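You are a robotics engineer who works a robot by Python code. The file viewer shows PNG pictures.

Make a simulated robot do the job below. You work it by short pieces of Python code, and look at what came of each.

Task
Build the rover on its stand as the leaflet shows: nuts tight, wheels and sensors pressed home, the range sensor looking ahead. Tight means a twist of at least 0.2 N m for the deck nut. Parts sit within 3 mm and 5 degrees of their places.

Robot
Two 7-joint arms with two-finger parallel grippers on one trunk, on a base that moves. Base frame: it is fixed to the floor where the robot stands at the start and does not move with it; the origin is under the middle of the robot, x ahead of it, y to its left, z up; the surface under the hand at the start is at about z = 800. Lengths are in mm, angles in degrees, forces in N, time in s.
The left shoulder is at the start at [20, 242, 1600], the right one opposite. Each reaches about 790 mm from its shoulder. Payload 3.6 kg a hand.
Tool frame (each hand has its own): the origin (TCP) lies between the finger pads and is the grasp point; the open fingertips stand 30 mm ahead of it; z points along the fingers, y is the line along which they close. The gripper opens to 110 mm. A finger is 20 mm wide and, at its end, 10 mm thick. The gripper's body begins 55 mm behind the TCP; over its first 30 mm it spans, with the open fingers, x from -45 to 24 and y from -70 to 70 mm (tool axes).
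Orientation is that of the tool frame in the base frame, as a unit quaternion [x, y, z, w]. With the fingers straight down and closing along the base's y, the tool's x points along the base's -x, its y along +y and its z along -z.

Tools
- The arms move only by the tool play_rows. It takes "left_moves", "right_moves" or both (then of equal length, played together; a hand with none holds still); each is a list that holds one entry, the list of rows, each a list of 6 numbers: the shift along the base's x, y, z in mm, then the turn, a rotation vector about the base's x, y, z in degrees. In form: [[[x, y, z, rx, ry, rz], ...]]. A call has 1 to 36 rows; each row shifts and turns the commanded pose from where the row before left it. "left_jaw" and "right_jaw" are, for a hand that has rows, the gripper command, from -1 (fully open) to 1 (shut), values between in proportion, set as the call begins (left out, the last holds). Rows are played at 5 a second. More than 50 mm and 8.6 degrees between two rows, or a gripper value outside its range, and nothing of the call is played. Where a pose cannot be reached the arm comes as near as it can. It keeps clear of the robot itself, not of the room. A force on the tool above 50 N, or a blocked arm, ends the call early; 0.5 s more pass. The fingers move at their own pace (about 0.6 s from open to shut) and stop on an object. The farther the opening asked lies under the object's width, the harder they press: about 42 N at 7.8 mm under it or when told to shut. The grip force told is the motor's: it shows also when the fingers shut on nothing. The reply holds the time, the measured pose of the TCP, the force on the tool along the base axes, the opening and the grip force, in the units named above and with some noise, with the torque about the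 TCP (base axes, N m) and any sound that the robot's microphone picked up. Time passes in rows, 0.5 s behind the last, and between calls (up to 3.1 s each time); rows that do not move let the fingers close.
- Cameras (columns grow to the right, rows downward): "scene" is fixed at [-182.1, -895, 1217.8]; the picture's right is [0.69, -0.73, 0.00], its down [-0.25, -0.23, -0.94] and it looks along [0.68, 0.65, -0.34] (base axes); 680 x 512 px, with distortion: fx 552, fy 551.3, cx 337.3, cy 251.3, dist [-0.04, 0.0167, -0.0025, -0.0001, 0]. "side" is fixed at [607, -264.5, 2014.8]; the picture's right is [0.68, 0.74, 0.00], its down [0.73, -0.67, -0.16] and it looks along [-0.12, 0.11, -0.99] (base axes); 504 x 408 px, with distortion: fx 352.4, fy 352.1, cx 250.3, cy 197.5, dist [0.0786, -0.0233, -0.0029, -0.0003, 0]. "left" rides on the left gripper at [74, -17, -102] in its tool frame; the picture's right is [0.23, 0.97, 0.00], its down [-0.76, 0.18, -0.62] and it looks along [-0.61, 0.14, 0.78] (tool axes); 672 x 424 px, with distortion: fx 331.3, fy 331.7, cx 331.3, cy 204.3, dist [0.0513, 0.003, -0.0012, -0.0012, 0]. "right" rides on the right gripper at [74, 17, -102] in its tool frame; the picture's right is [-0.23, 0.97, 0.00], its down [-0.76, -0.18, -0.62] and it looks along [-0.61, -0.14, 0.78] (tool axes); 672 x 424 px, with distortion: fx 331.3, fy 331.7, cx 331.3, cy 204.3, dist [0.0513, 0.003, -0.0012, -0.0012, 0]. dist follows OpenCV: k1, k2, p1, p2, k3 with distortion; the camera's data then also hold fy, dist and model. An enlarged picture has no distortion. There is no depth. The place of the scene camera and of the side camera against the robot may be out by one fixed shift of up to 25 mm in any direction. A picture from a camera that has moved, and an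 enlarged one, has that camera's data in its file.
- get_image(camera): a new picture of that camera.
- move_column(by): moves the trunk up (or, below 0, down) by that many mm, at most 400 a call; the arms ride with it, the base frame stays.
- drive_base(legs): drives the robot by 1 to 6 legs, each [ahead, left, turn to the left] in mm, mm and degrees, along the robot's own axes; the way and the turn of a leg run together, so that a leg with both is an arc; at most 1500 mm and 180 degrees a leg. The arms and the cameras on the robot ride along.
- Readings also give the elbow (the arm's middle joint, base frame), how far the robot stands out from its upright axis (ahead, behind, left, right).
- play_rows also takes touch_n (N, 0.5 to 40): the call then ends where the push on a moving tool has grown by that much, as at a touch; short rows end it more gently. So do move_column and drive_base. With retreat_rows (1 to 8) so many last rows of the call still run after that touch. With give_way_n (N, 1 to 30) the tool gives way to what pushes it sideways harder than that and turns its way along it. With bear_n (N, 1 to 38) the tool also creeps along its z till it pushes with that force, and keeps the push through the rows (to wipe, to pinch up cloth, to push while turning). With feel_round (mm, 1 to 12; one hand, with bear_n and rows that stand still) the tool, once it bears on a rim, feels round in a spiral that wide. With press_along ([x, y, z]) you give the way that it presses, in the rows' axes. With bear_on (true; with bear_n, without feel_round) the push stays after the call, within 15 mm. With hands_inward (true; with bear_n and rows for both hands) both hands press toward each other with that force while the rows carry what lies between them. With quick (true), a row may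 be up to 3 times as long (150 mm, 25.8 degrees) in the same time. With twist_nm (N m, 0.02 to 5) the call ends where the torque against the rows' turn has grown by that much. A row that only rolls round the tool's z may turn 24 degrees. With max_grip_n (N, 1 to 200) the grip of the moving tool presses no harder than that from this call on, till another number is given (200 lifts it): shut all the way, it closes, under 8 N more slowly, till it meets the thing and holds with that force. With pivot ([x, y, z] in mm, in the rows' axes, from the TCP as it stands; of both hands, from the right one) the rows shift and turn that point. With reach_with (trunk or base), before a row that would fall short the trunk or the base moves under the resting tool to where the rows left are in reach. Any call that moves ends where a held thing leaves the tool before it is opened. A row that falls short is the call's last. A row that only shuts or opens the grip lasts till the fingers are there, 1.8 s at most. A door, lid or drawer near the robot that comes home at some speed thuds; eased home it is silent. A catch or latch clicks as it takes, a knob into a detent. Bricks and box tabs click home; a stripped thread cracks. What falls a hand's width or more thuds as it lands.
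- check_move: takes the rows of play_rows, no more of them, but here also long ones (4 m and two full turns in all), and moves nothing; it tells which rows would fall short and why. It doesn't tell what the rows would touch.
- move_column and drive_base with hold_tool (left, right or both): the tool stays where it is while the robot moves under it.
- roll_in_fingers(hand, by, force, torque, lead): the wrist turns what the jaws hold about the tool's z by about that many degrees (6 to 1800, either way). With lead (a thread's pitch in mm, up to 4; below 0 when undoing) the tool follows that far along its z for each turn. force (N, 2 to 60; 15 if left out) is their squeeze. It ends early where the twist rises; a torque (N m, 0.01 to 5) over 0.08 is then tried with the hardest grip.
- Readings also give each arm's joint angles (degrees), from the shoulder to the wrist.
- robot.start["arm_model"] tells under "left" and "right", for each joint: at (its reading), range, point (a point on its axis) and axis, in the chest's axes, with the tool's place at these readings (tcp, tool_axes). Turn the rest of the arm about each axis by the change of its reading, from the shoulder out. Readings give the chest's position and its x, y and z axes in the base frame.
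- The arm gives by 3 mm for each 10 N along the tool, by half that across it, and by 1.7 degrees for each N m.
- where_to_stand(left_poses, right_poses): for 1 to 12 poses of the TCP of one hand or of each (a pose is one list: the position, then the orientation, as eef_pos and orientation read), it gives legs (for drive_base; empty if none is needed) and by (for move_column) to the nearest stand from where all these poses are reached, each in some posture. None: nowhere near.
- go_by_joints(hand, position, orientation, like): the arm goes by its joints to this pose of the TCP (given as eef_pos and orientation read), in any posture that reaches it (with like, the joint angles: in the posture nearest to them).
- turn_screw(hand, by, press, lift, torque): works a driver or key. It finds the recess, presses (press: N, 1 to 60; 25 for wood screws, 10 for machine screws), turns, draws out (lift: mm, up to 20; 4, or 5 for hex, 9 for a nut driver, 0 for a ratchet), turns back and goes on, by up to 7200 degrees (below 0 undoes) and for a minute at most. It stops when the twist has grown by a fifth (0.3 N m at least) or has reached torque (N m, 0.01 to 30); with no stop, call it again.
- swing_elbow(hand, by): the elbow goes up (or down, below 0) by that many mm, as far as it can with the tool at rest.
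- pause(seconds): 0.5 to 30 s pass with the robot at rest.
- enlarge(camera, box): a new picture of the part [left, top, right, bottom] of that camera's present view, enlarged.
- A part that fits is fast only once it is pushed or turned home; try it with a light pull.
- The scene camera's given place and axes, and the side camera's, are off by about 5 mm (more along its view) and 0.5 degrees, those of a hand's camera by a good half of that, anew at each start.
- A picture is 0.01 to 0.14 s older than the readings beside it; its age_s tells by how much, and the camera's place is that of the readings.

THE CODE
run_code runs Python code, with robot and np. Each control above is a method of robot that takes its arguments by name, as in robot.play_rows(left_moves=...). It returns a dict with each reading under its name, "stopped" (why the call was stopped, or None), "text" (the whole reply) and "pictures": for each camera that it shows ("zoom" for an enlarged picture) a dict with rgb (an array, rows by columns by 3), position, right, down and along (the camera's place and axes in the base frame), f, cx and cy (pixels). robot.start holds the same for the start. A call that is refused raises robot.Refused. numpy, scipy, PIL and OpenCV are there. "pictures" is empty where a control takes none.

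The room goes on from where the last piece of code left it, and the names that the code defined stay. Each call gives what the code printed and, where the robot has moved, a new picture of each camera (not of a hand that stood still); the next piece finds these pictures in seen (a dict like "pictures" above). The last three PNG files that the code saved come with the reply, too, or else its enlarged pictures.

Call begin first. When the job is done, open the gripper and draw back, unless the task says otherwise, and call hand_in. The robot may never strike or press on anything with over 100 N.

Request:
begin()

```text
The code runs in /workdir/runs/start0.
t: 0.0
left_eef_pos: [338.6, 401.0, 1158.7]
left_orientation: [0.0, 1.0, 0.0, 0.0]
left_contact_force: [0.0, 0.2, -1.0]
left_wrist_torque: [-0.02, 0.0, -0.01]
left_grip_width: 109.9
left_grasp_force: 0.1
left_joint angles: [5.8, 52.5, -23.6, 98.5, 80.8, -99.1, 51.7]
left_elbow: [67.6, 482.5, 1406.9]
right_eef_pos: [382.9, -371.7, 1087.8]
right_orientation: [0.0, 1.0, 0.0, -0.001]
right_contact_force: [-0.5, -0.4, 0.5]
right_wrist_torque: [0.0, -0.05, 0.0]
right_grip_width: 110.1
right_grasp_force: 0.0
right_joint angles: [23.3, 46.0, -47.5, 78.2, 75.5, -82.6, 46.0]
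right_elbow: [132.8, -451.9, 1396.8]
trunk travel left (down, up): [-713.0, 50.0]
robot x, y, heading: [0.8, 2.4, -0.1]
stands out: [443.0, 272.0, 558.0, 526.0]
chest position: [-0.1, 0.0, 1600.7]
chest axes: [[1.0, 0.0, -0.001], [0.0, 1.0, 0.0], [0.001, 0.0, 1.0]]
at 0 s; pictures: scene, right, left, side
```

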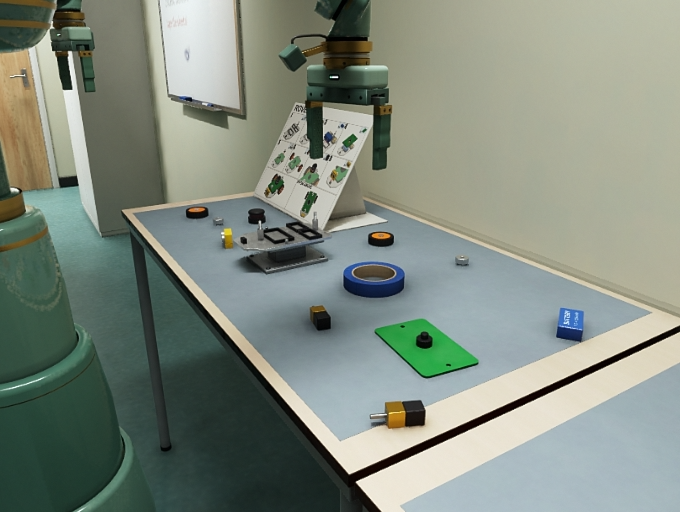

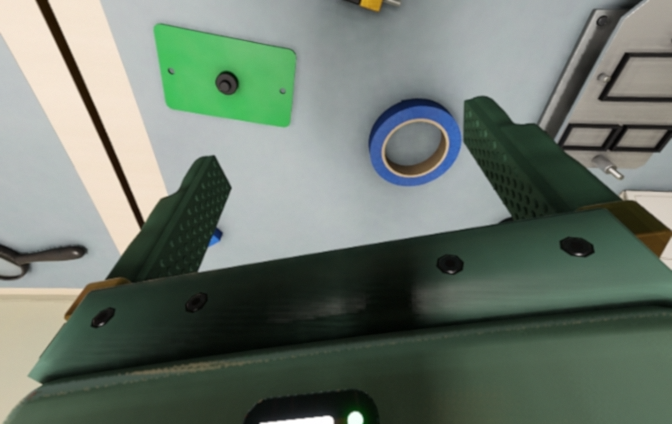

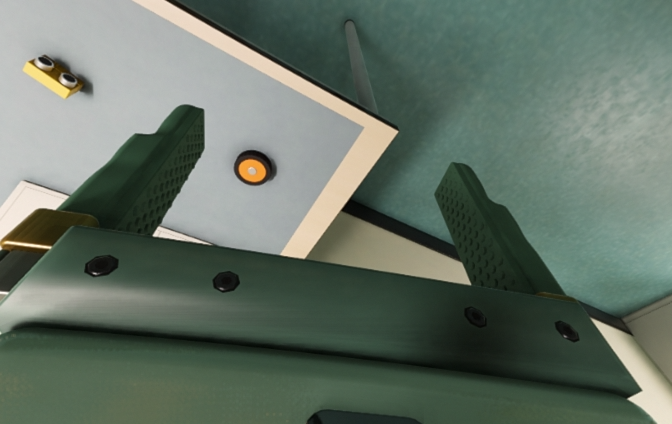

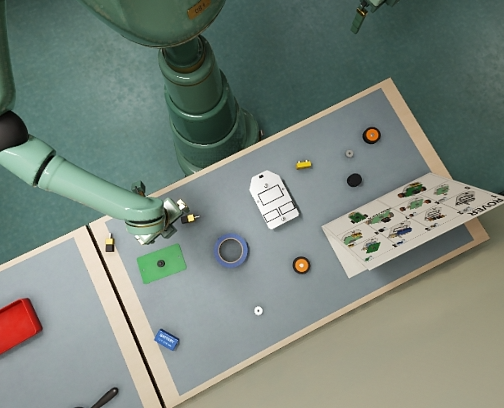

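```python
from PIL import Image
def save(p, name):
    Image.fromarray(p['rgb'].astype(np.uint8)).save(name)
r=robot.enlarge(camera='scene', box=[245,95,385,235]); save(r['pictures']['zoom'],'a.png'); print(r['pictures']['zoom']['rgb'].shape)
r=robot.enlarge(camera='side', box=[315,160,504,290]); save(r['pictures']['zoom'],'b.png')
r=robot.enlarge(camera='side', box=[230,110,400,290]); save(r['pictures']['zoom'],'c.png')
print(robot.start.keys())
print(robot.start['arm_model'])
```

```text
(513, 680, 3)
dict_keys(['stopped', 'text', 't', 'left_eef_pos', 'left_orientation', 'left_contact_force', 'left_wrist_torque', 'left_grip_width', 'left_grasp_force', 'left_joint angles', 'left_elbow', 'right_eef_pos', 'right_orientation', 'right_contact_force', 'right_wrist_torque', 'right_grip_width', 'right_grasp_force', 'right_joint angles', 'right_elbow', 'trunk travel left (down, up)', 'robot x, y, heading', 'stands out', 'chest position', 'chest axes', 'pictures', 'arm_model'])
{'left': {'at': [5.78, 52.5, -23.6, 98.54, 80.76, -99.1, 51.66], 'range': [[-66.0, 170.0], [-23.0, 147.0], [-147.0, 147.0], [2.0, 144.0], [-164.0, 164.0], [-164.0, 164.0], [-172.0, 172.0]], 'point': [[19.6, 173.7, 0.3], [19.6, 241.7, 0.3], [25.3, 315.9, -56.4], [66.2, 482.1, -195.2], [157.3, 470.9, -225.7], [338.3, 400.6, -251.4], [338.3, 400.6, -306.4]], 'axis': [[0.0, -1.0, 0.0], [0.9949, 0.0, 0.1009], [-0.0614, -0.7934, 0.6056], [-0.3249, -0.5578, -0.7637], [-0.9242, 0.3588, 0.1311], [-0.6791, -0.5378, 0.4996], [-0.0006, -0.0003, 1.0]], 'slides': [False, False, False, False, False, False, False], 'tcp': [338.4, 400.7, -441.4], 'tool_axes': [[-1.0, -0.0007, -0.0006], [-0.0007, 1.0, 0.0003], [0.0006, 0.0003, -1.0]]}, 'right': {'at': [23.3, 45.99, -47.53, 78.23, 75.53, -82.62, 45.96], 'range': [[-66.0, 170.0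], [-23.0, 147.0], [-147.0, 147.0], [2.0, 144.0], [-164.0, 164.0], [-164.0, 164.0], [-172.0, 172.0]], 'point': [[19.6, -173.7, 0.3], [19.6, -241.7, 0.3], [45.3, -309.1, -59.5], [129.5, -451.2, -205.2], [212.5, -442.1, -254.0], [382.6, -372.5, -321.6], [382.7, -372.5, -376.6]], 'axis': [[0.0, -1.0, 0.0], [-0.9184, 0.0, -0.3958], [0.275, -0.7193, -0.638], [0.4852, -0.4691, 0.7379], [0.8687, 0.355, -0.3455], [0.6233, -0.6019, -0.4992], [0.0012, -0.0003, -1.0]], 'slides': [False, False, False, False, False, False, False], 'tcp': [382.9, -372.6, -511.6], 'tool_axes': [[-1.0, -0.0003, -0.0012], [-0.0003, 1.0, -0.0003], [0.0012, -0.0003, -1.0]]}}
at 0 s; pictures: a.png, b.png, c.png
```

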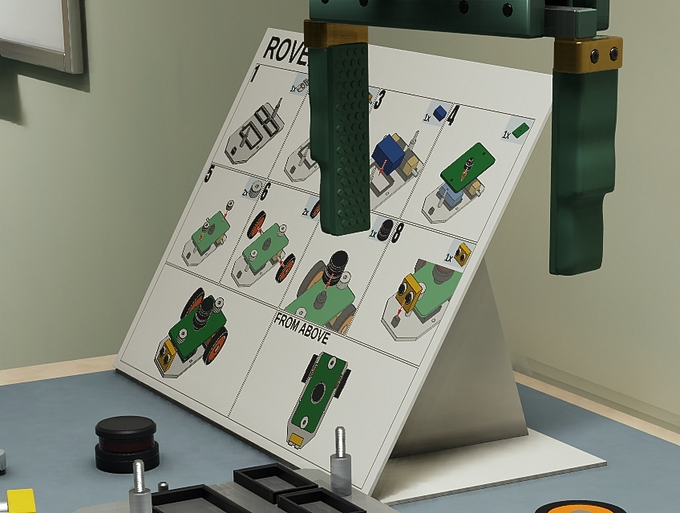

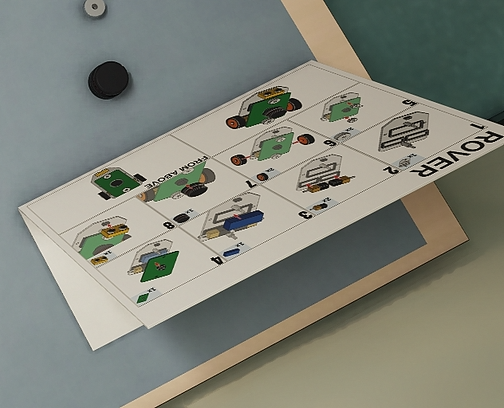

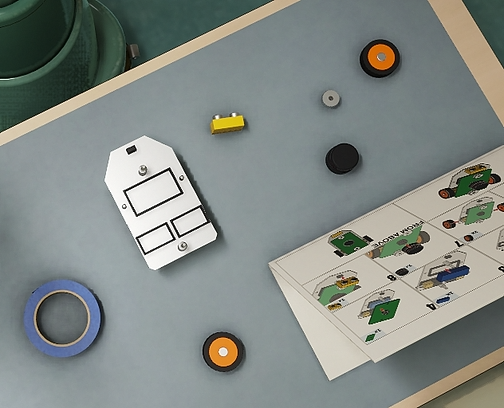

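```python
import cv2
from scipy.spatial.transform import Rotation as Rot
S=robot.start['pictures']
print({k:(v if k!='rgb' else v.shape) for k,v in S['side'].items()})
print({k:(v if k!='rgb' else v.shape) for k,v in S['left'].items()})
print({k:(v if k!='rgb' else v.shape) for k,v in r['pictures']['zoom'].items()})
def Kof(p):
    f=p.get('f',p.get('fx')); return np.array([[f,0,p['cx']],[0,p.get('fy',f),p['cy']],[0,0,1.]])
def Dof(p): return np.array(p.get('dist',[0,0,0,0,0]),float)
def Rof(p):
    M=np.array([p['right'],p['down'],p['along']],float).T
    U,_,V=np.linalg.svd(M); return U@V
def ray(p,u,v):
    x=cv2.undistortPoints(np.array([[[u,v]]],float),Kof(p),Dof(p))[0,0]
    d=Rof(p)@np.array([x[0],x[1],1]); return np.array(p['position'],float),d/np.linalg.norm(d)
def onz(p,u,v,z):
    o,d=ray(p,u,v); return o+d*(z-o[2])/d[2]
def proj(p,P):
    P=np.atleast_2d(np.array(P,float)); c=(P-np.array(p['position']))@Rof(p)
    return cv2.projectPoints(c,np.zeros(3),np.zeros(3),Kof(p),Dof(p))[0][:,0,:]
def tri(*obs):
    A=np.zeros((3,3));b=np.zeros(3);L=[]
    for p,u,v in obs:
        o,d=ray(p,u,v);M=np.eye(3)-np.outer(d,d);A+=M;b+=M@o;L.append((M,o))
    X=np.linalg.solve(A,b); return X,[round(float(np.linalg.norm(M@(X-o))),2) for M,o in L]
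np.set_printoptions(precision=2,suppress=True,linewidth=150)
for n,(a,b) in dict(wheel1=((371,135),(197,210)),wheel2=((301,265),(381,236)),nut1=((349,153),(218,220)),nut2=((258,311),(462,259)),lidar=((353,180),(256,211)),sensor=((304,164),(228,235)),deck=((161,263),(424,337)),bat=((167,339),(571,318)),m1=((110,243),(405,408)),m2=((190,217),(320,313)),tape=((231,250),(374,272)),leafBL=((322,226),(319,231)),leafTL=((349,277),(388,221))).items():
    print(n,tri((S['side'],*a),(S['scene'],*b)))
for c in [(390,78),(490,238),(87,224),(168,408)]:
    print(onz(S['side'],*c,800))
```

```text
{'position': array([ 607. , -264.5, 2014.8]), 'right': array([0.6767, 0.7362, 0.    ]), 'down': array([ 0.7264, -0.6677, -0.1628]), 'along': array([-0.1199,  0.1102, -0.9867]), 'f': 352.4, 'cx': 250.3, 'cy': 197.5, 'fy': 352.1, 'dist': array([ 0.0786, -0.0233, -0.0029, -0.0003,  0.    ]), 'model': 'radial', 'age_s': 0.044, 'rgb': (408, 504, 3)}
{'position': array([ 265.7,  383.5, 1260.5]), 'right': array([-2.279e-01,  9.737e-01, -1.000e-04]), 'down': array([0.762 , 0.1784, 0.6224]), 'along': array([ 0.6061,  0.1419, -0.7826]), 'f': 331.3, 'cx': 331.3, 'cy': 204.3, 'fy': 331.7, 'dist': array([ 0.0513,  0.003 , -0.0012, -0.0012,  0.    ]), 'model': 'radial', 'age_s': 0.021, 'rgb': (424, 672, 3)}
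{'position': array([ 607. , -264.5, 2014.8]), 'right': array([0.6767, 0.7362, 0.    ]), 'down': array([ 0.7264, -0.6677, -0.1628]), 'along': array([-0.1199,  0.1102, -0.9867]), 'f': 802.7, 'cx': 106.7, 'cy': 197.9, 'age_s': 0.044, 'rgb': (408, 504, 3)}
wheel1 (array([582.54, 326.68, 829.98]), [3.03, 3.03])
wheel2 (array([ 741.25, -161.09,  831.13]), [1.25, 1.25])
nut1 (array([577.47, 227.88, 824.2 ]), [2.09, 2.09])
nut2 (array([ 752.42, -363.76,  825.18]), [1.72, 1.72])
lidar (array([652.02, 164.74, 844.12]), [4.49, 4.49])
sensor (array([501.82,  82.75, 835.52]), [1.15, 1.15])
deck (array([ 425.1 , -496.8 ,  826.92]), [0.14, 0.14])
bat (array([ 619.97, -633.71,  832.53]), [1.95, 1.95])
m1 (array([ 263.85, -579.03,  828.21]), [3.12, 3.12])
m2 (array([ 375.63, -328.59,  827.26]), [2.09, 2.09])
tape (array([ 550.03, -298.51,  838.17]), [0.54, 0.54])
leafBL (array([694.69, -15.73, 821.5 ]), [4.64, 4.64])
leafTL (array([877.42, -71.81, 818.27]), [0.28, 0.28])
[479.36 540.14 800.  ]
[1101.81  365.51  800.  ]
[ 151.71 -599.69  800.  ]
[ 776.26 -767.71  800.  ]
at 0 s; pictures: none, as the robot has not moved
```

```python
st=dict(robot.start)
def upd(r):
    global st
    for k,v in r.items():
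        if k!='pictures': st[k]=v
    return r
def pos(h): return np.array(st[h+'_eef_pos'],float)
def ori(h): return Rot.from_quat(st[h+'_orientation'])
DOWN=Rot.from_quat([0,1,0,0])
def Rz(a): return Rot.from_euler('z',a,degrees=True)
def Ry(a): return Rot.from_euler('y',a,degrees=True)
def Rx(a): return Rot.from_euler('x',a,degrees=True)
def yawd(a): return Rz(a)*DOWN
def rows_to(h,P=None,R=None,step=35,astep=7):
    d=np.zeros(3) if P is None else np.array(P,float)-pos(h)
    w=np.zeros(3) if R is None else (R*ori(h).inv()).as_rotvec(degrees=True)
    n=int(max(1,np.ceil(np.linalg.norm(d)/step),np.ceil(np.linalg.norm(w)/astep)))
    return [list(map(float,np.r_[d/n,w/n]))]*n
def show(h,r=None):
    R=ori(h); e=(R*DOWN.inv()).as_euler('ZYX',degrees=True)
    print(h,'t',st['t'],'pos',pos(h),'ypr',e,'F',st[h+'_contact_force'],'T',st[h+'_wrist_torque'],'w',st[h+'_grip_width'],'g',st[h+'_grasp_force'],'stop:',st.get('stopped'))
    if r is not None:
        skip=('t:','left_','right_','trunk travel','robot x','stands out','chest ')
        for l in r['text'].split('\n'):
            if l.strip() and not l.startswith(skip): print('   |',l)
def play(h,rows,jaw=None,quiet=False,**kw):
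    a={h+'_moves':[[list(map(float,x)) for x in rows]]}
    if jaw is not None: a[h+'_jaw']=float(jaw)
    r=upd(robot.play_rows(**a,**kw))
    if not quiet or r['stopped']: show(h,r)
    return r
def goto(h,P=None,R=None,step=35,astep=7,jaw=None,quiet=False,**kw):
    rows=rows_to(h,P,R,step,astep)
    while rows:
        r=play(h,rows[:36],jaw=jaw,quiet=quiet,**kw); rows=rows[36:]
        if r['stopped']: break
    return r
def chk(h,P=None,R=None):
    r=robot.check_move(**{h+'_moves':[rows_to(h,P,R,49,8.5)]}); print(r['text'])
def pic(c):
    return robot.get_image(camera=c)['pictures'][c]
def zoom(c,box,name=None):
    p=robot.enlarge(camera=c,box=[int(round(b)) for b in box])['pictures']['zoom']
    if name: save(p,name)
    return p
for a,b in [((503,199),(296,103)),((349,277),(374,115)),((432,177),(252,196))]:
    print(tri((S['side'],*a),(S['scene'],*b)))
Rl=Rz(-16)*Ry(-32)*DOWN
chk('left',[600,220,1150],Rl)
```

```text
(array([ 940.05,  322.84, 1080.62]), [3.33, 3.33])
(array([ 805.13, -101.53, 1087.51]), [17.58, 17.58])
(array([821.74, 384.87, 812.54]), [12.33, 12.33])
every row is in reach
at 0 s; pictures: scene, side
```

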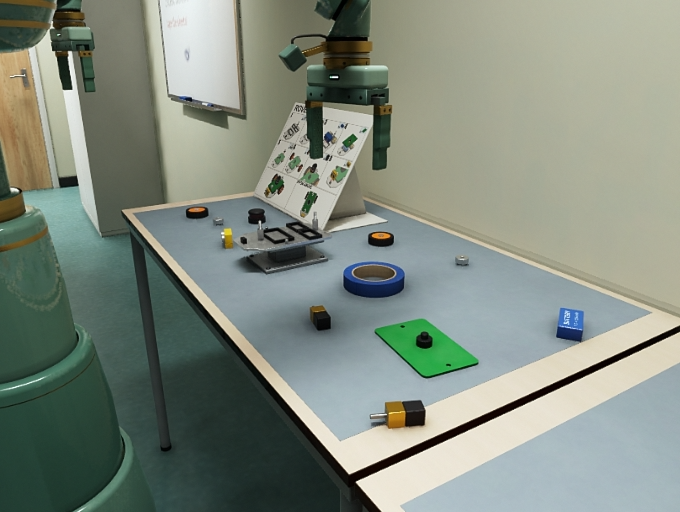

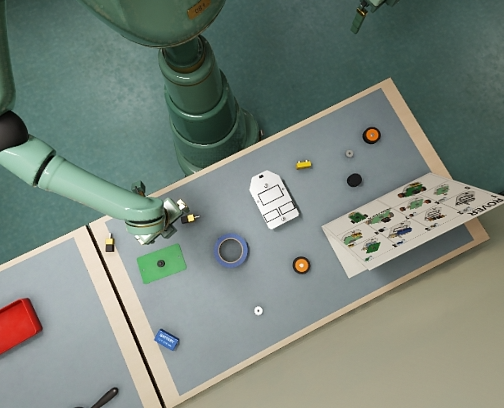

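```python
Rl=Rz(-24)*Ry(-38)*DOWN
r=goto('left',[630,230,1100],Rl)
print(r['text'])
```

```text
left t 2.6 pos [ 615.   236.7 1102.4] ypr [-22.38 -36.12  -0.6 ] F [0.5, 0.2, -0.4] T [0.01, 0.0, 0.0] w 109.9 g 0.1 stop: None
   | left hand out of reach, approached as far as the arm can: row 10 (row 10: the arm is stretched; short by 17.0 mm and 2.0 degrees)
   | left joints allow a turn about the tool's z of: [140.0, -210.0]
t: 2.6
left_eef_pos: [615.0, 236.7, 1102.4]
left_orientation: [0.186, 0.932, -0.065, 0.303]
left_contact_force: [0.5, 0.2, -0.4]
left_wrist_torque: [0.01, 0.0, 0.0]
left_grip_width: 109.9
left_grasp_force: 0.1
left_joint angles: [49.2, 6.5, -25.6, 13.4, 64.0, -35.5, -34.8]
left_elbow: [271.8, 266.4, 1417.7]
left hand out of reach, approached as far as the arm can: row 10 (row 10: the arm is stretched; short by 17.0 mm and 2.0 degrees)
right_eef_pos: [382.9, -371.7, 1087.4]
right_orientation: [0.0, 1.0, 0.0, -0.001]
right_contact_force: [-0.1, -0.1, 0.2]
right_wrist_torque: [-0.03, -0.03, -0.03]
right_grip_width: 110.1
right_grasp_force: 0.0
right_joint angles: [23.3, 45.8, -47.6, 77.8, 75.4, -82.4, 45.7]
right_elbow: [133.6, -452.0, 1395.2]
left joints allow a turn about the tool's z of: [140.0, -210.0]
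trunk travel left (down, up): [-713.0, 50.0]
robot x, y, heading: [0.8, 2.4, -0.1]
stands out: [664.0, 272.0, 337.0, 525.0]
chest position: [0.8, 0.6, 1601.4]
chest axes: [[1.0, 0.0, -0.0007], [0.0, 1.0, -0.0001], [0.0007, 0.0001, 1.0]]
at 3 s; pictures: scene, left, side
```

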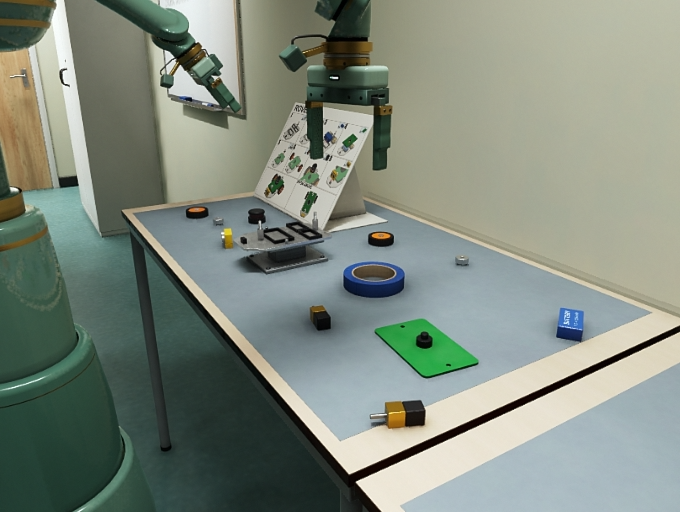

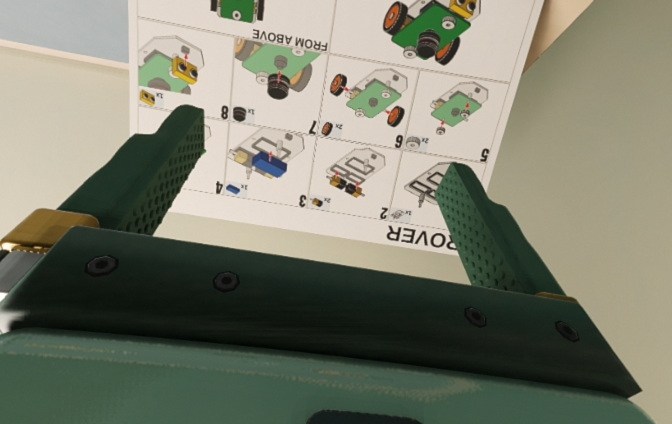

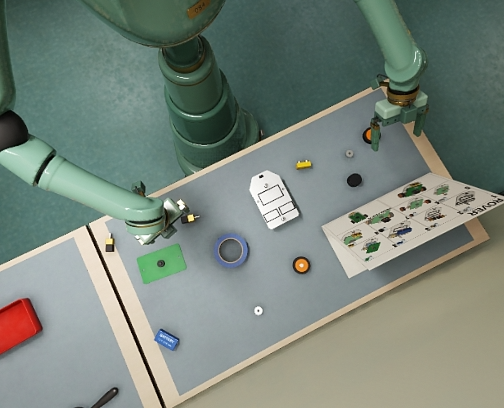

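```python
def zr(c,box,name,rot=True,scale=1.5):
    p=zoom(c,box); im=Image.fromarray(p['rgb'])
    if rot: im=im.rotate(180)
    im=im.resize((int(im.width*scale),int(im.height*scale)),Image.LANCZOS); im.save(name); return p
zr('left',[215,115,405,235],'a.png')
zr('left',[315,45,515,171],'b.png')
zr('left',[130,10,330,136],'c.png')
```

```text
at 3 s; pictures: a.png, b.png, c.png
```

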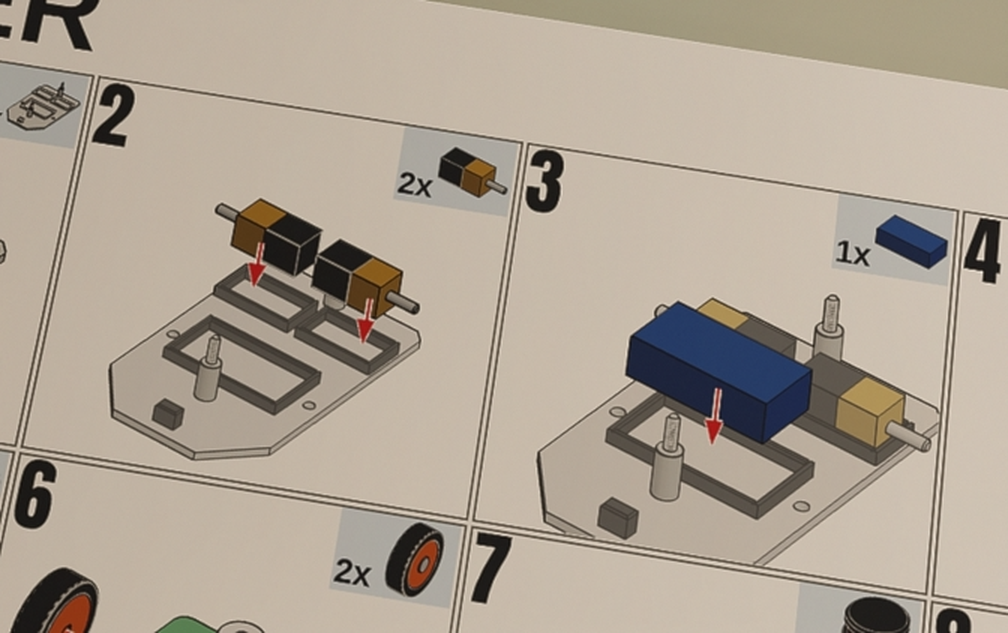

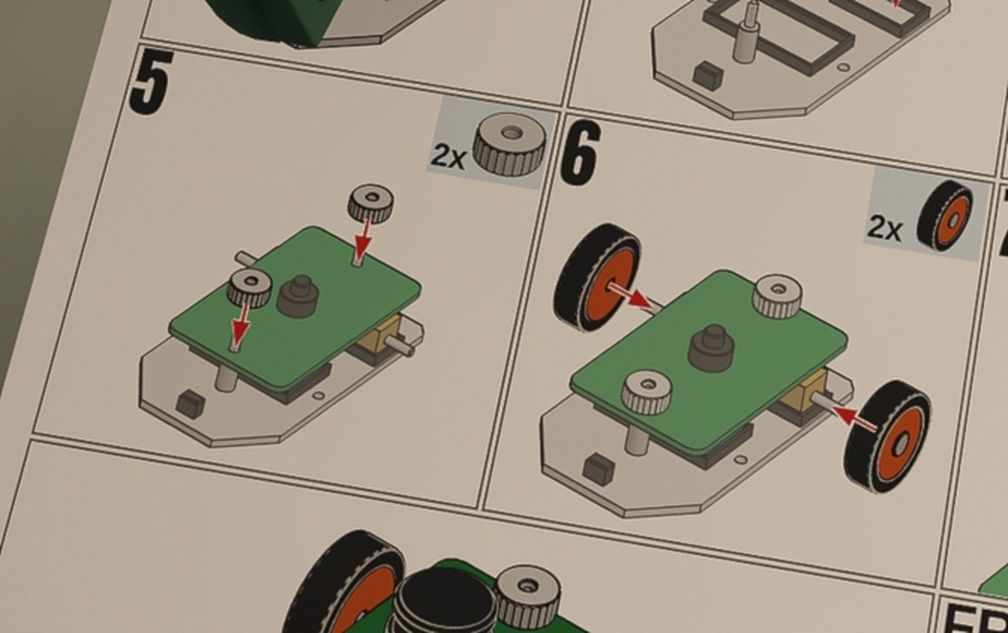

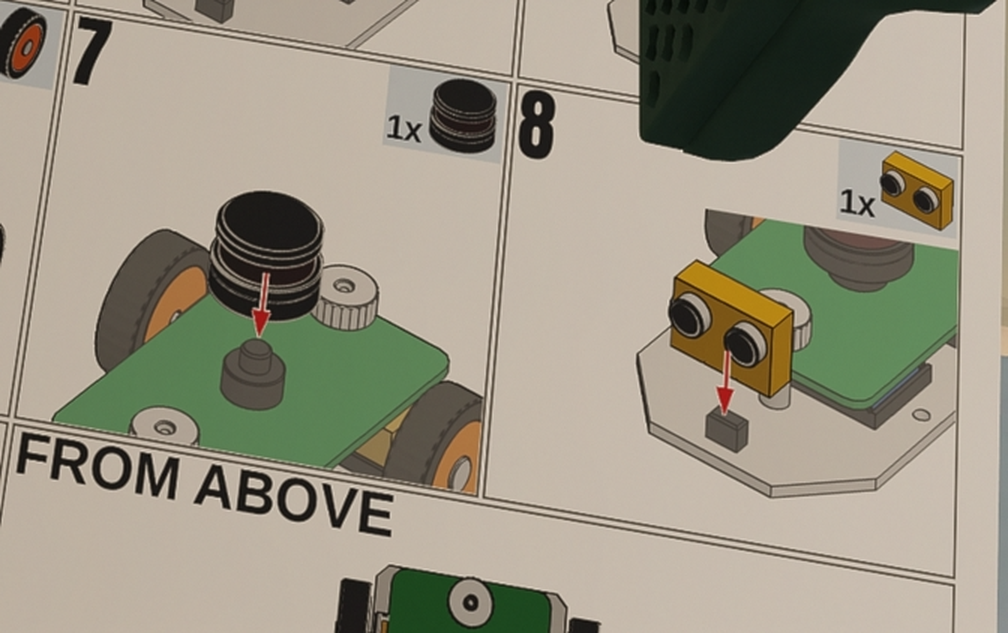

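```python
r=goto('left',[590,225,1130],Rz(-24)*Ry(-22)*DOWN)
p=pic('left')
zr('left',[200,0,530,208],'a.png')
```

```text
left t 3.6 pos [ 590.6  225.3 1130.7] ypr [-23.97 -22.07   0.45] F [1.3, -0.5, -0.3] T [0.0, 0.02, 0.01] w 109.9 g 0.0 stop: None
   | left joints allow a turn about the tool's z of: [180.0, -180.0]
at 4 s; pictures: scene, left, side, a.png
```

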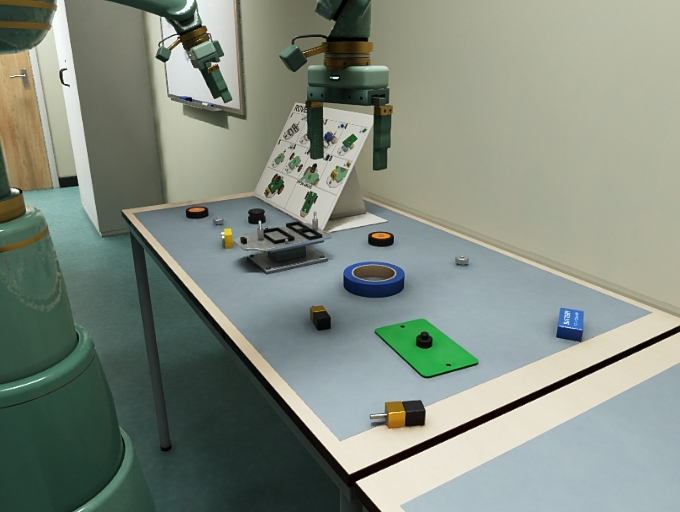

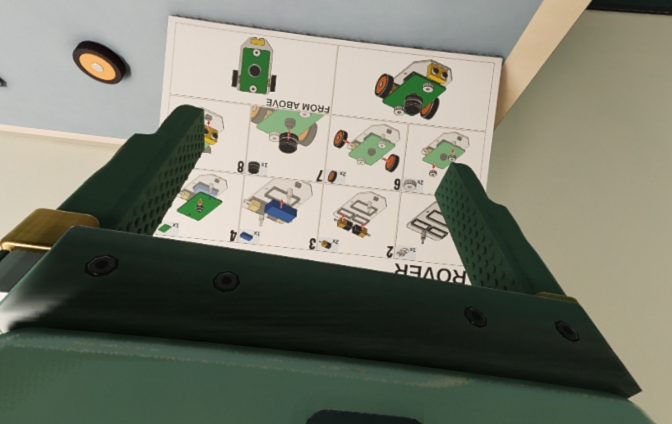

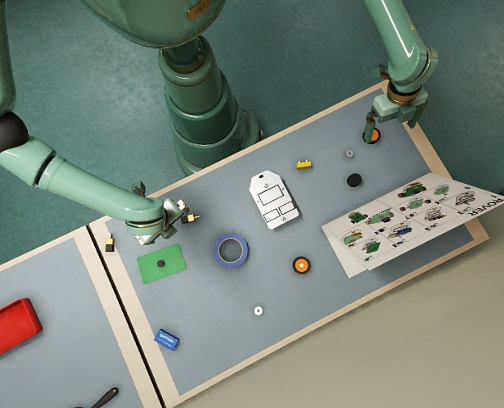

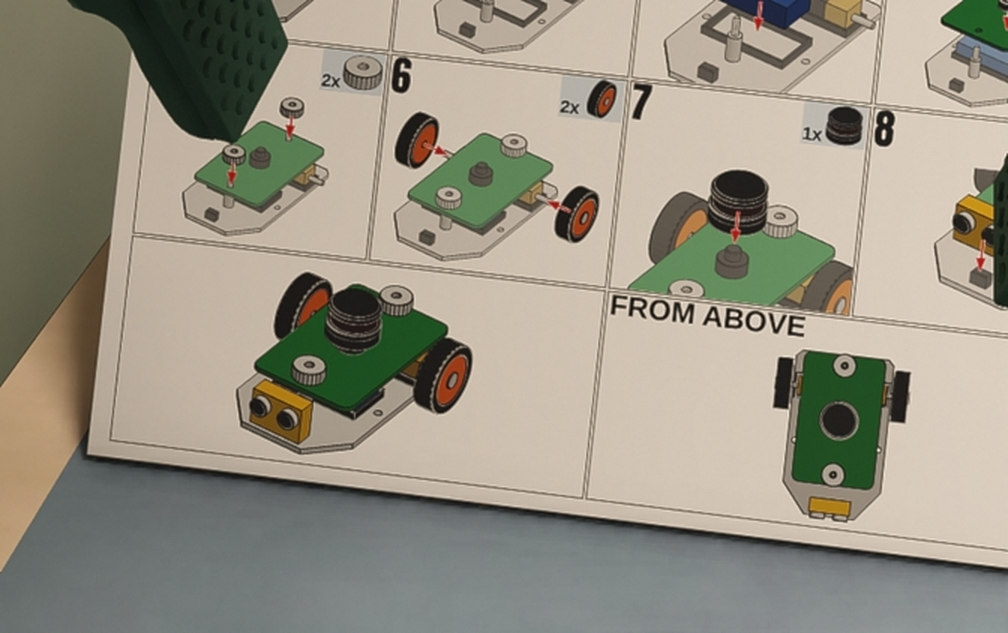

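```python
zr('left',[140,160,270,242],'a.png')
zr('left',[200,25,315,98],'b.png')
zr('left',[352,50,472,126],'c.png')
```

```text
at 4 s; pictures: a.png, b.png, c.png
```

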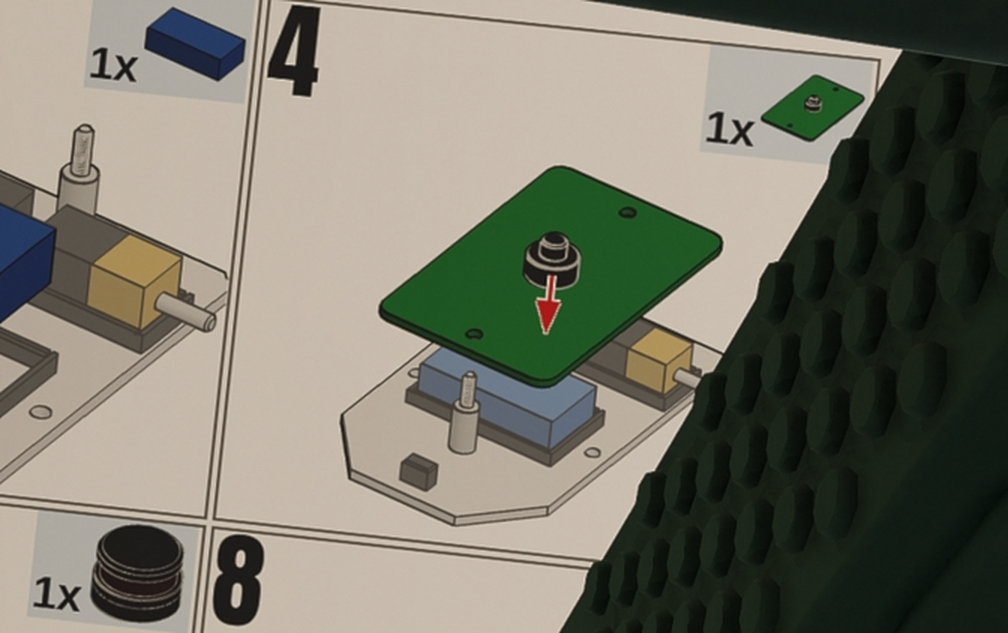

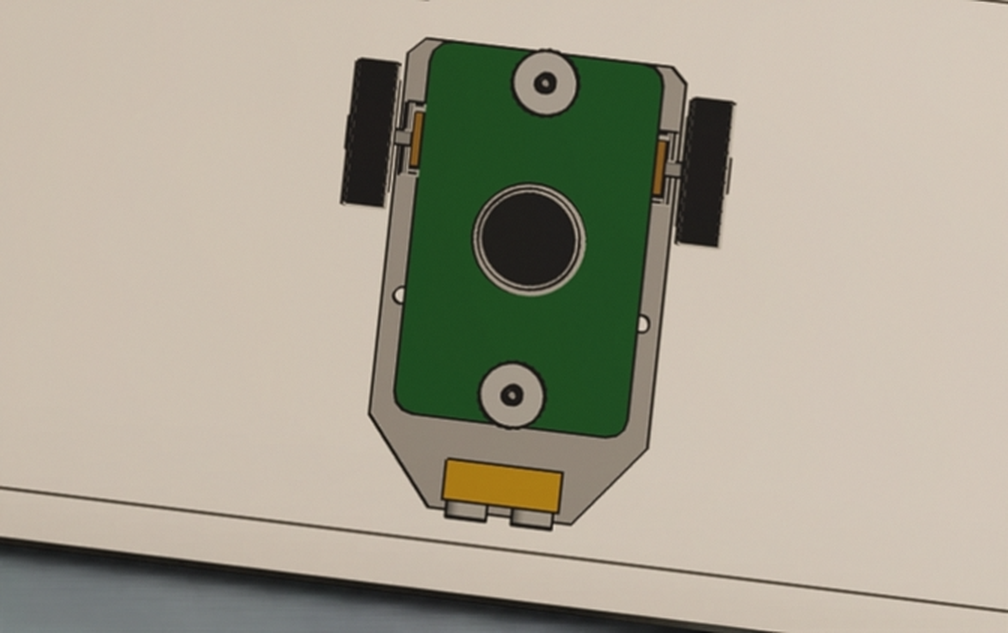

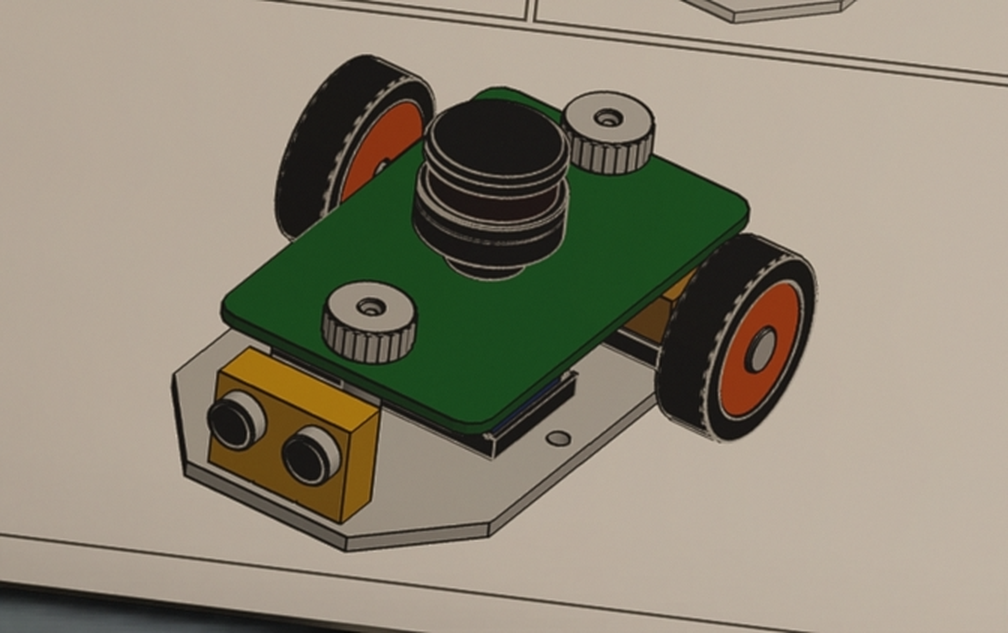

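```python
r=goto('left',[560,300,1130],Rz(-20)*Ry(-26)*DOWN)
zr('left',[290,140,470,254],'a.png')
q=list(yawd(-16).as_quat())
for h,P in [('right',[550,-90,870]),('right',[264,-579,830]),('right',[620,-633,830]),('right',[752,-363,830]),('right',[741,-161,830]),('left',[582,326,830]),('left',[652,164,830]),('left',[550,-90,870])]:
    rr=robot.where_to_stand(**{h+'_poses':[P+q]}); print(h,P,{k:v for k,v in rr.items() if k not in('pictures','text')})
```

```text
left t 4.6 pos [ 559.6  300.  1129.4] ypr [-20.21 -25.93  -0.56] F [0.2, 0.6, -0.4] T [0.01, 0.02, 0.0] w 109.9 g 0.0 stop: None
   | left joints allow a turn about the tool's z of: [180.0, -260.0]
right [550, -90, 870] {'stopped': None, 'legs': [], 'by': -500.0}
right [264, -579, 830] {'stopped': None, 'legs': [], 'by': -400.0}
right [620, -633, 830] {'stopped': None, 'legs': [[150.0, -225.0, 0.0]], 'by': -400.0}
right [752, -363, 830] {'stopped': None, 'legs': [[150.0, 0.0, 0.0], [0.0, 0.0, 15.0]], 'by': -500.0}
right [741, -161, 830] {'stopped': None, 'legs': [[225.0, 75.0, 0.0]], 'by': -400.0}
left [582, 326, 830] {'stopped': None, 'legs': [[75.0, 0.0, 0.0]], 'by': -400.0}
left [652, 164, 830] {'stopped': None, 'legs': [[150.0, 0.0, 0.0]], 'by': -400.0}
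left [550, -90, 870] {'stopped': None, 'legs': [[75.0, -75.0, 0.0]], 'by': -500.0}
at 5 s; pictures: scene, left, side, a.png
```

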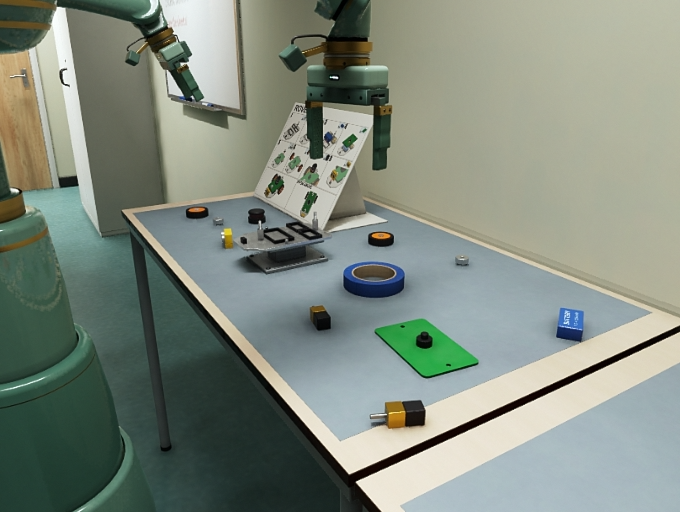

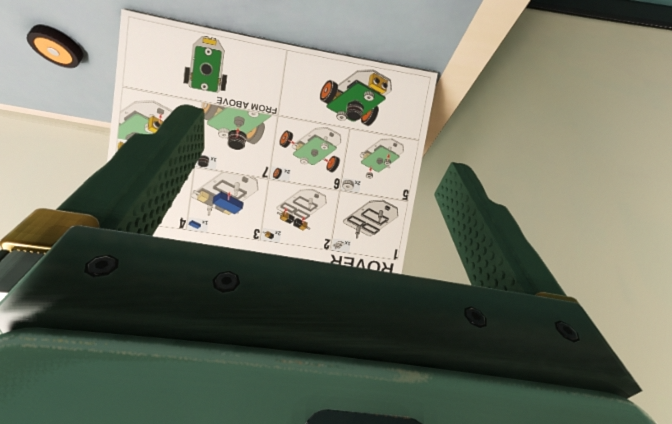

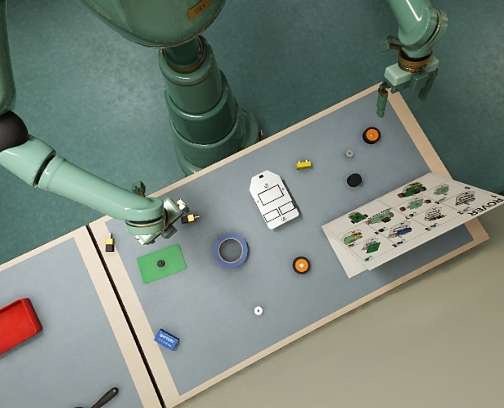

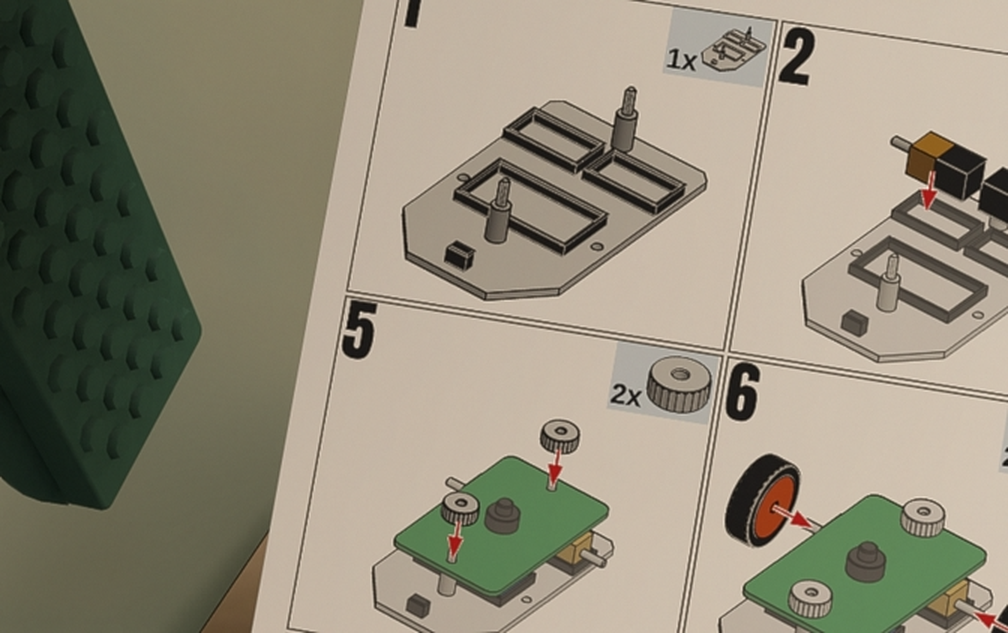

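```python
sc=pic('scene')
for u,v in [(12,190),(25,205),(45,215),(60,280),(75,325),(92,340),(108,400),(120,430),(138,460),(152,510),(50,10)]:
    o,d=ray(sc,u,v); t=-(o[:2]@d[:2])/(d[:2]@d[:2]); P=o+t*d; print((u,v),'r',round(np.hypot(*P[:2])),'z',round(P[2]))
zr('scene',[225,200,340,286],'a.png',rot=False)
zr('side',[235,163,320,232],'b.png',rot=False,scale=2)
zr('side',[120,20,300,190],'c.png',rot=False)
```

```text
(12, 190) r 61 z 1032
(25, 205) r 74 z 1008
(45, 215) r 98 z 990
(60, 280) r 102 z 883
(75, 325) r 111 z 802
(92, 340) r 133 z 770
(108, 400) r 141 z 650
(120, 430) r 152 z 584
(138, 460) r 173 z 512
(152, 510) r 184 z 390
(50, 10) r 149 z 1275
at 5 s; pictures: a.png, b.png, c.png
```

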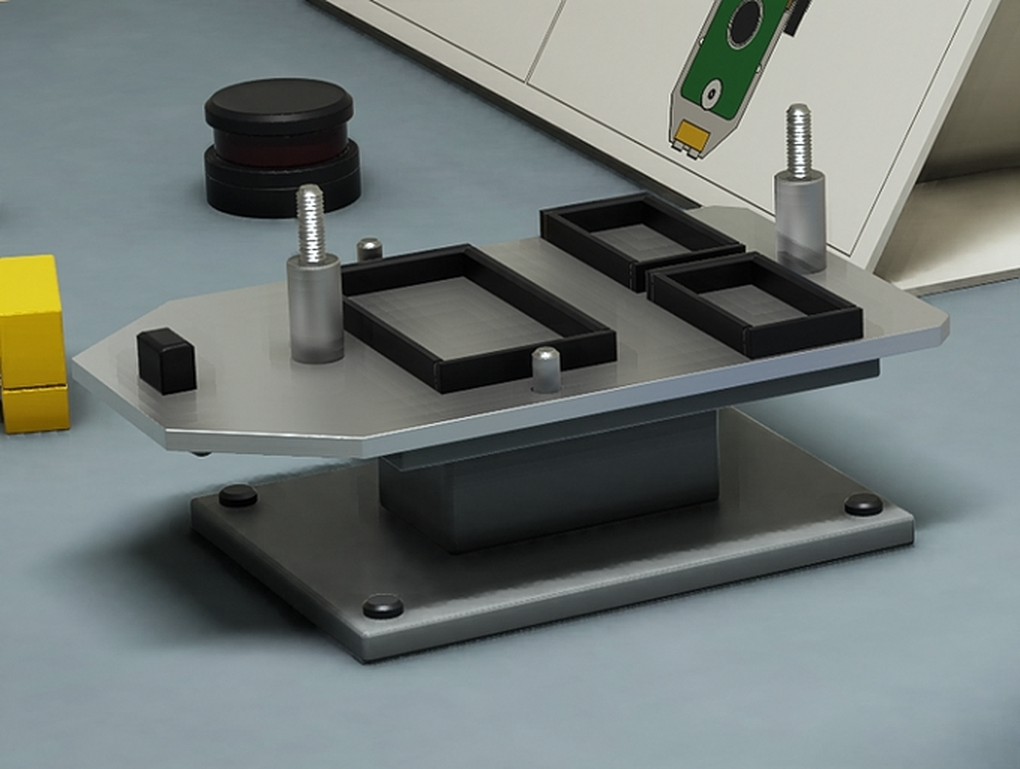

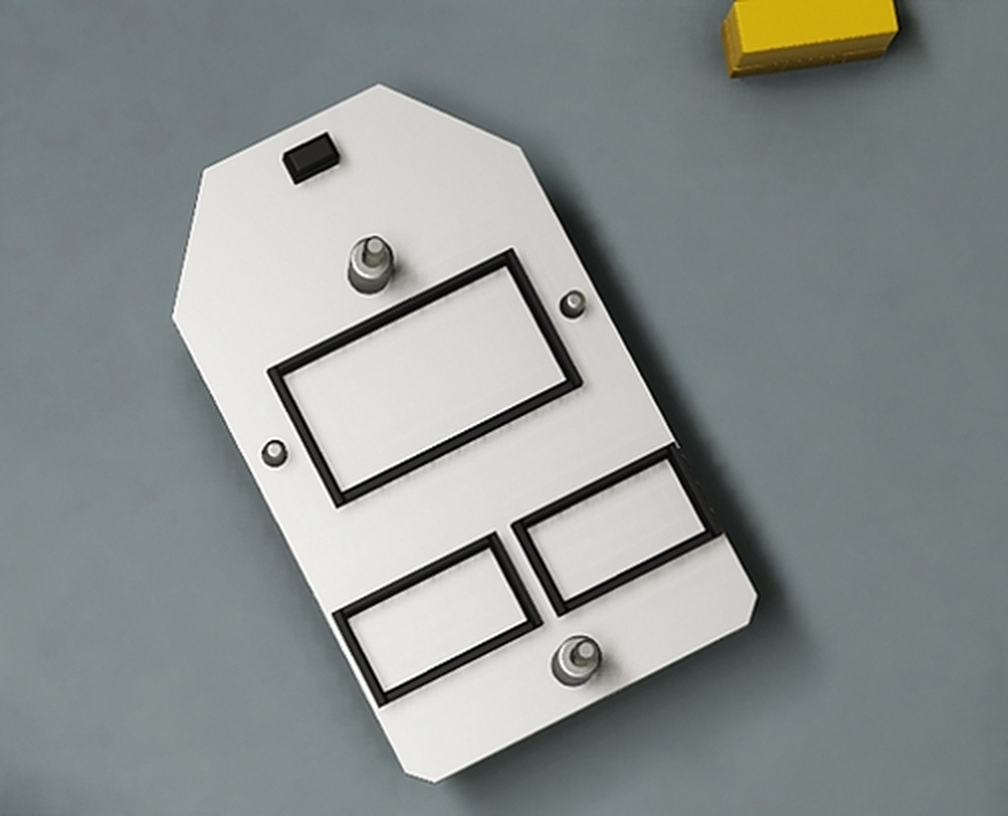

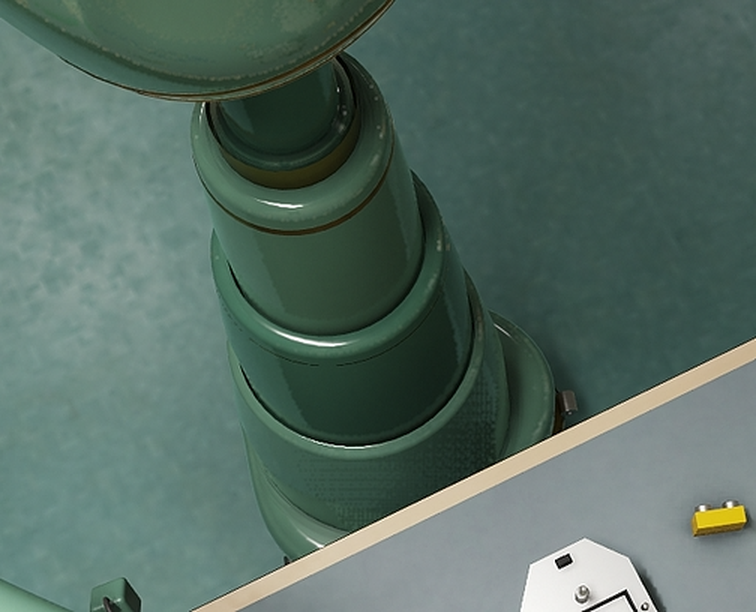

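```python
r=goto('left',[400,330,1100],yawd(0))
r=upd(robot.move_column(by=-300,hold_tool='both')); print(r['text'])
r=upd(robot.drive_base(legs=[[0,0,-16],[85,-60,0]])); print(r['text'])
```

```text
left t 6.0 pos [ 400.5  331.6 1097.8] ypr [ 0.23 -0.11 -0.  ] F [-0.5, 0.2, -0.5] T [-0.01, 0.02, -0.01] w 109.9 g 0.0 stop: None
   | left joints allow a turn about the tool's z of: [220.0, -160.0]
t: 11.0
left_eef_pos: [400.1, 329.5, 1099.5]
left_orientation: [-0.001, 1.0, 0.0, 0.0]
left_contact_force: [0.1, 1.0, 0.3]
left_wrist_torque: [-0.01, 0.0, -0.01]
left_grip_width: 109.9
left_grasp_force: 0.0
left_joint angles: [52.7, 60.7, -40.8, 116.1, 130.9, -139.1, 98.6]
left_elbow: [186.1, 504.4, 1202.7]
right_eef_pos: [382.9, -372.1, 1088.2]
right_orientation: [0.0, 1.0, -0.001, -0.001]
right_contact_force: [0.1, 0.0, -0.5]
right_wrist_torque: [0.01, 0.02, 0.04]
right_grip_width: 110.1
right_grasp_force: 0.0
right_joint angles: [51.0, 71.5, -44.0, 116.9, 124.2, -124.2, 82.8]
right_elbow: [144.2, -533.8, 1234.5]
trunk travel left (down, up): [-413.0, 350.0]
robot x, y, heading: [0.8, 2.4, -0.1]
stands out: [454.0, 272.0, 582.0, 605.0]
chest position: [24.9, -0.3, 1299.6]
chest axes: [[0.9978, 0.0, -0.0658], [0.0, 1.0, 0.0], [0.0658, 0.0, 0.9978]]
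t: 13.8
left_eef_pos: [542.3, 123.2, 1098.1]
left_orientation: [0.138, 0.99, 0.0, -0.001]
left_contact_force: [0.4, 0.1, 0.1]
left_wrist_torque: [-0.01, 0.03, -0.02]
left_grip_width: 109.9
left_grasp_force: 0.0
left_joint angles: [52.4, 60.7, -40.6, 116.2, 130.7, -139.0, 98.4]
left_elbow: [382.9, 351.0, 1201.8]
right_eef_pos: [330.6, -545.6, 1087.4]
right_orientation: [0.141, 0.99, 0.0, 0.0]
right_contact_force: [-0.4, -0.2, -0.3]
right_wrist_torque: [0.07, 0.04, -0.01]
right_grip_width: 110.1
right_grasp_force: 0.1
right_joint angles: [50.9, 71.4, -44.0, 116.9, 124.1, -124.1, 82.7]
right_elbow: [55.0, -631.4, 1232.5]
trunk travel left (down, up): [-413.0, 350.0]
robot x, y, heading: [61.6, -83.1, -16.2]
stands out: [454.0, 322.0, 582.0, 605.0]
chest position: [88.7, -88.8, 1300.1]
chest axes: [[0.9584, -0.2775, -0.0661], [0.2782, 0.9605, 0.0004], [0.0634, -0.0188, 0.9978]]
at 14 s; pictures: scene, right, left, side
```

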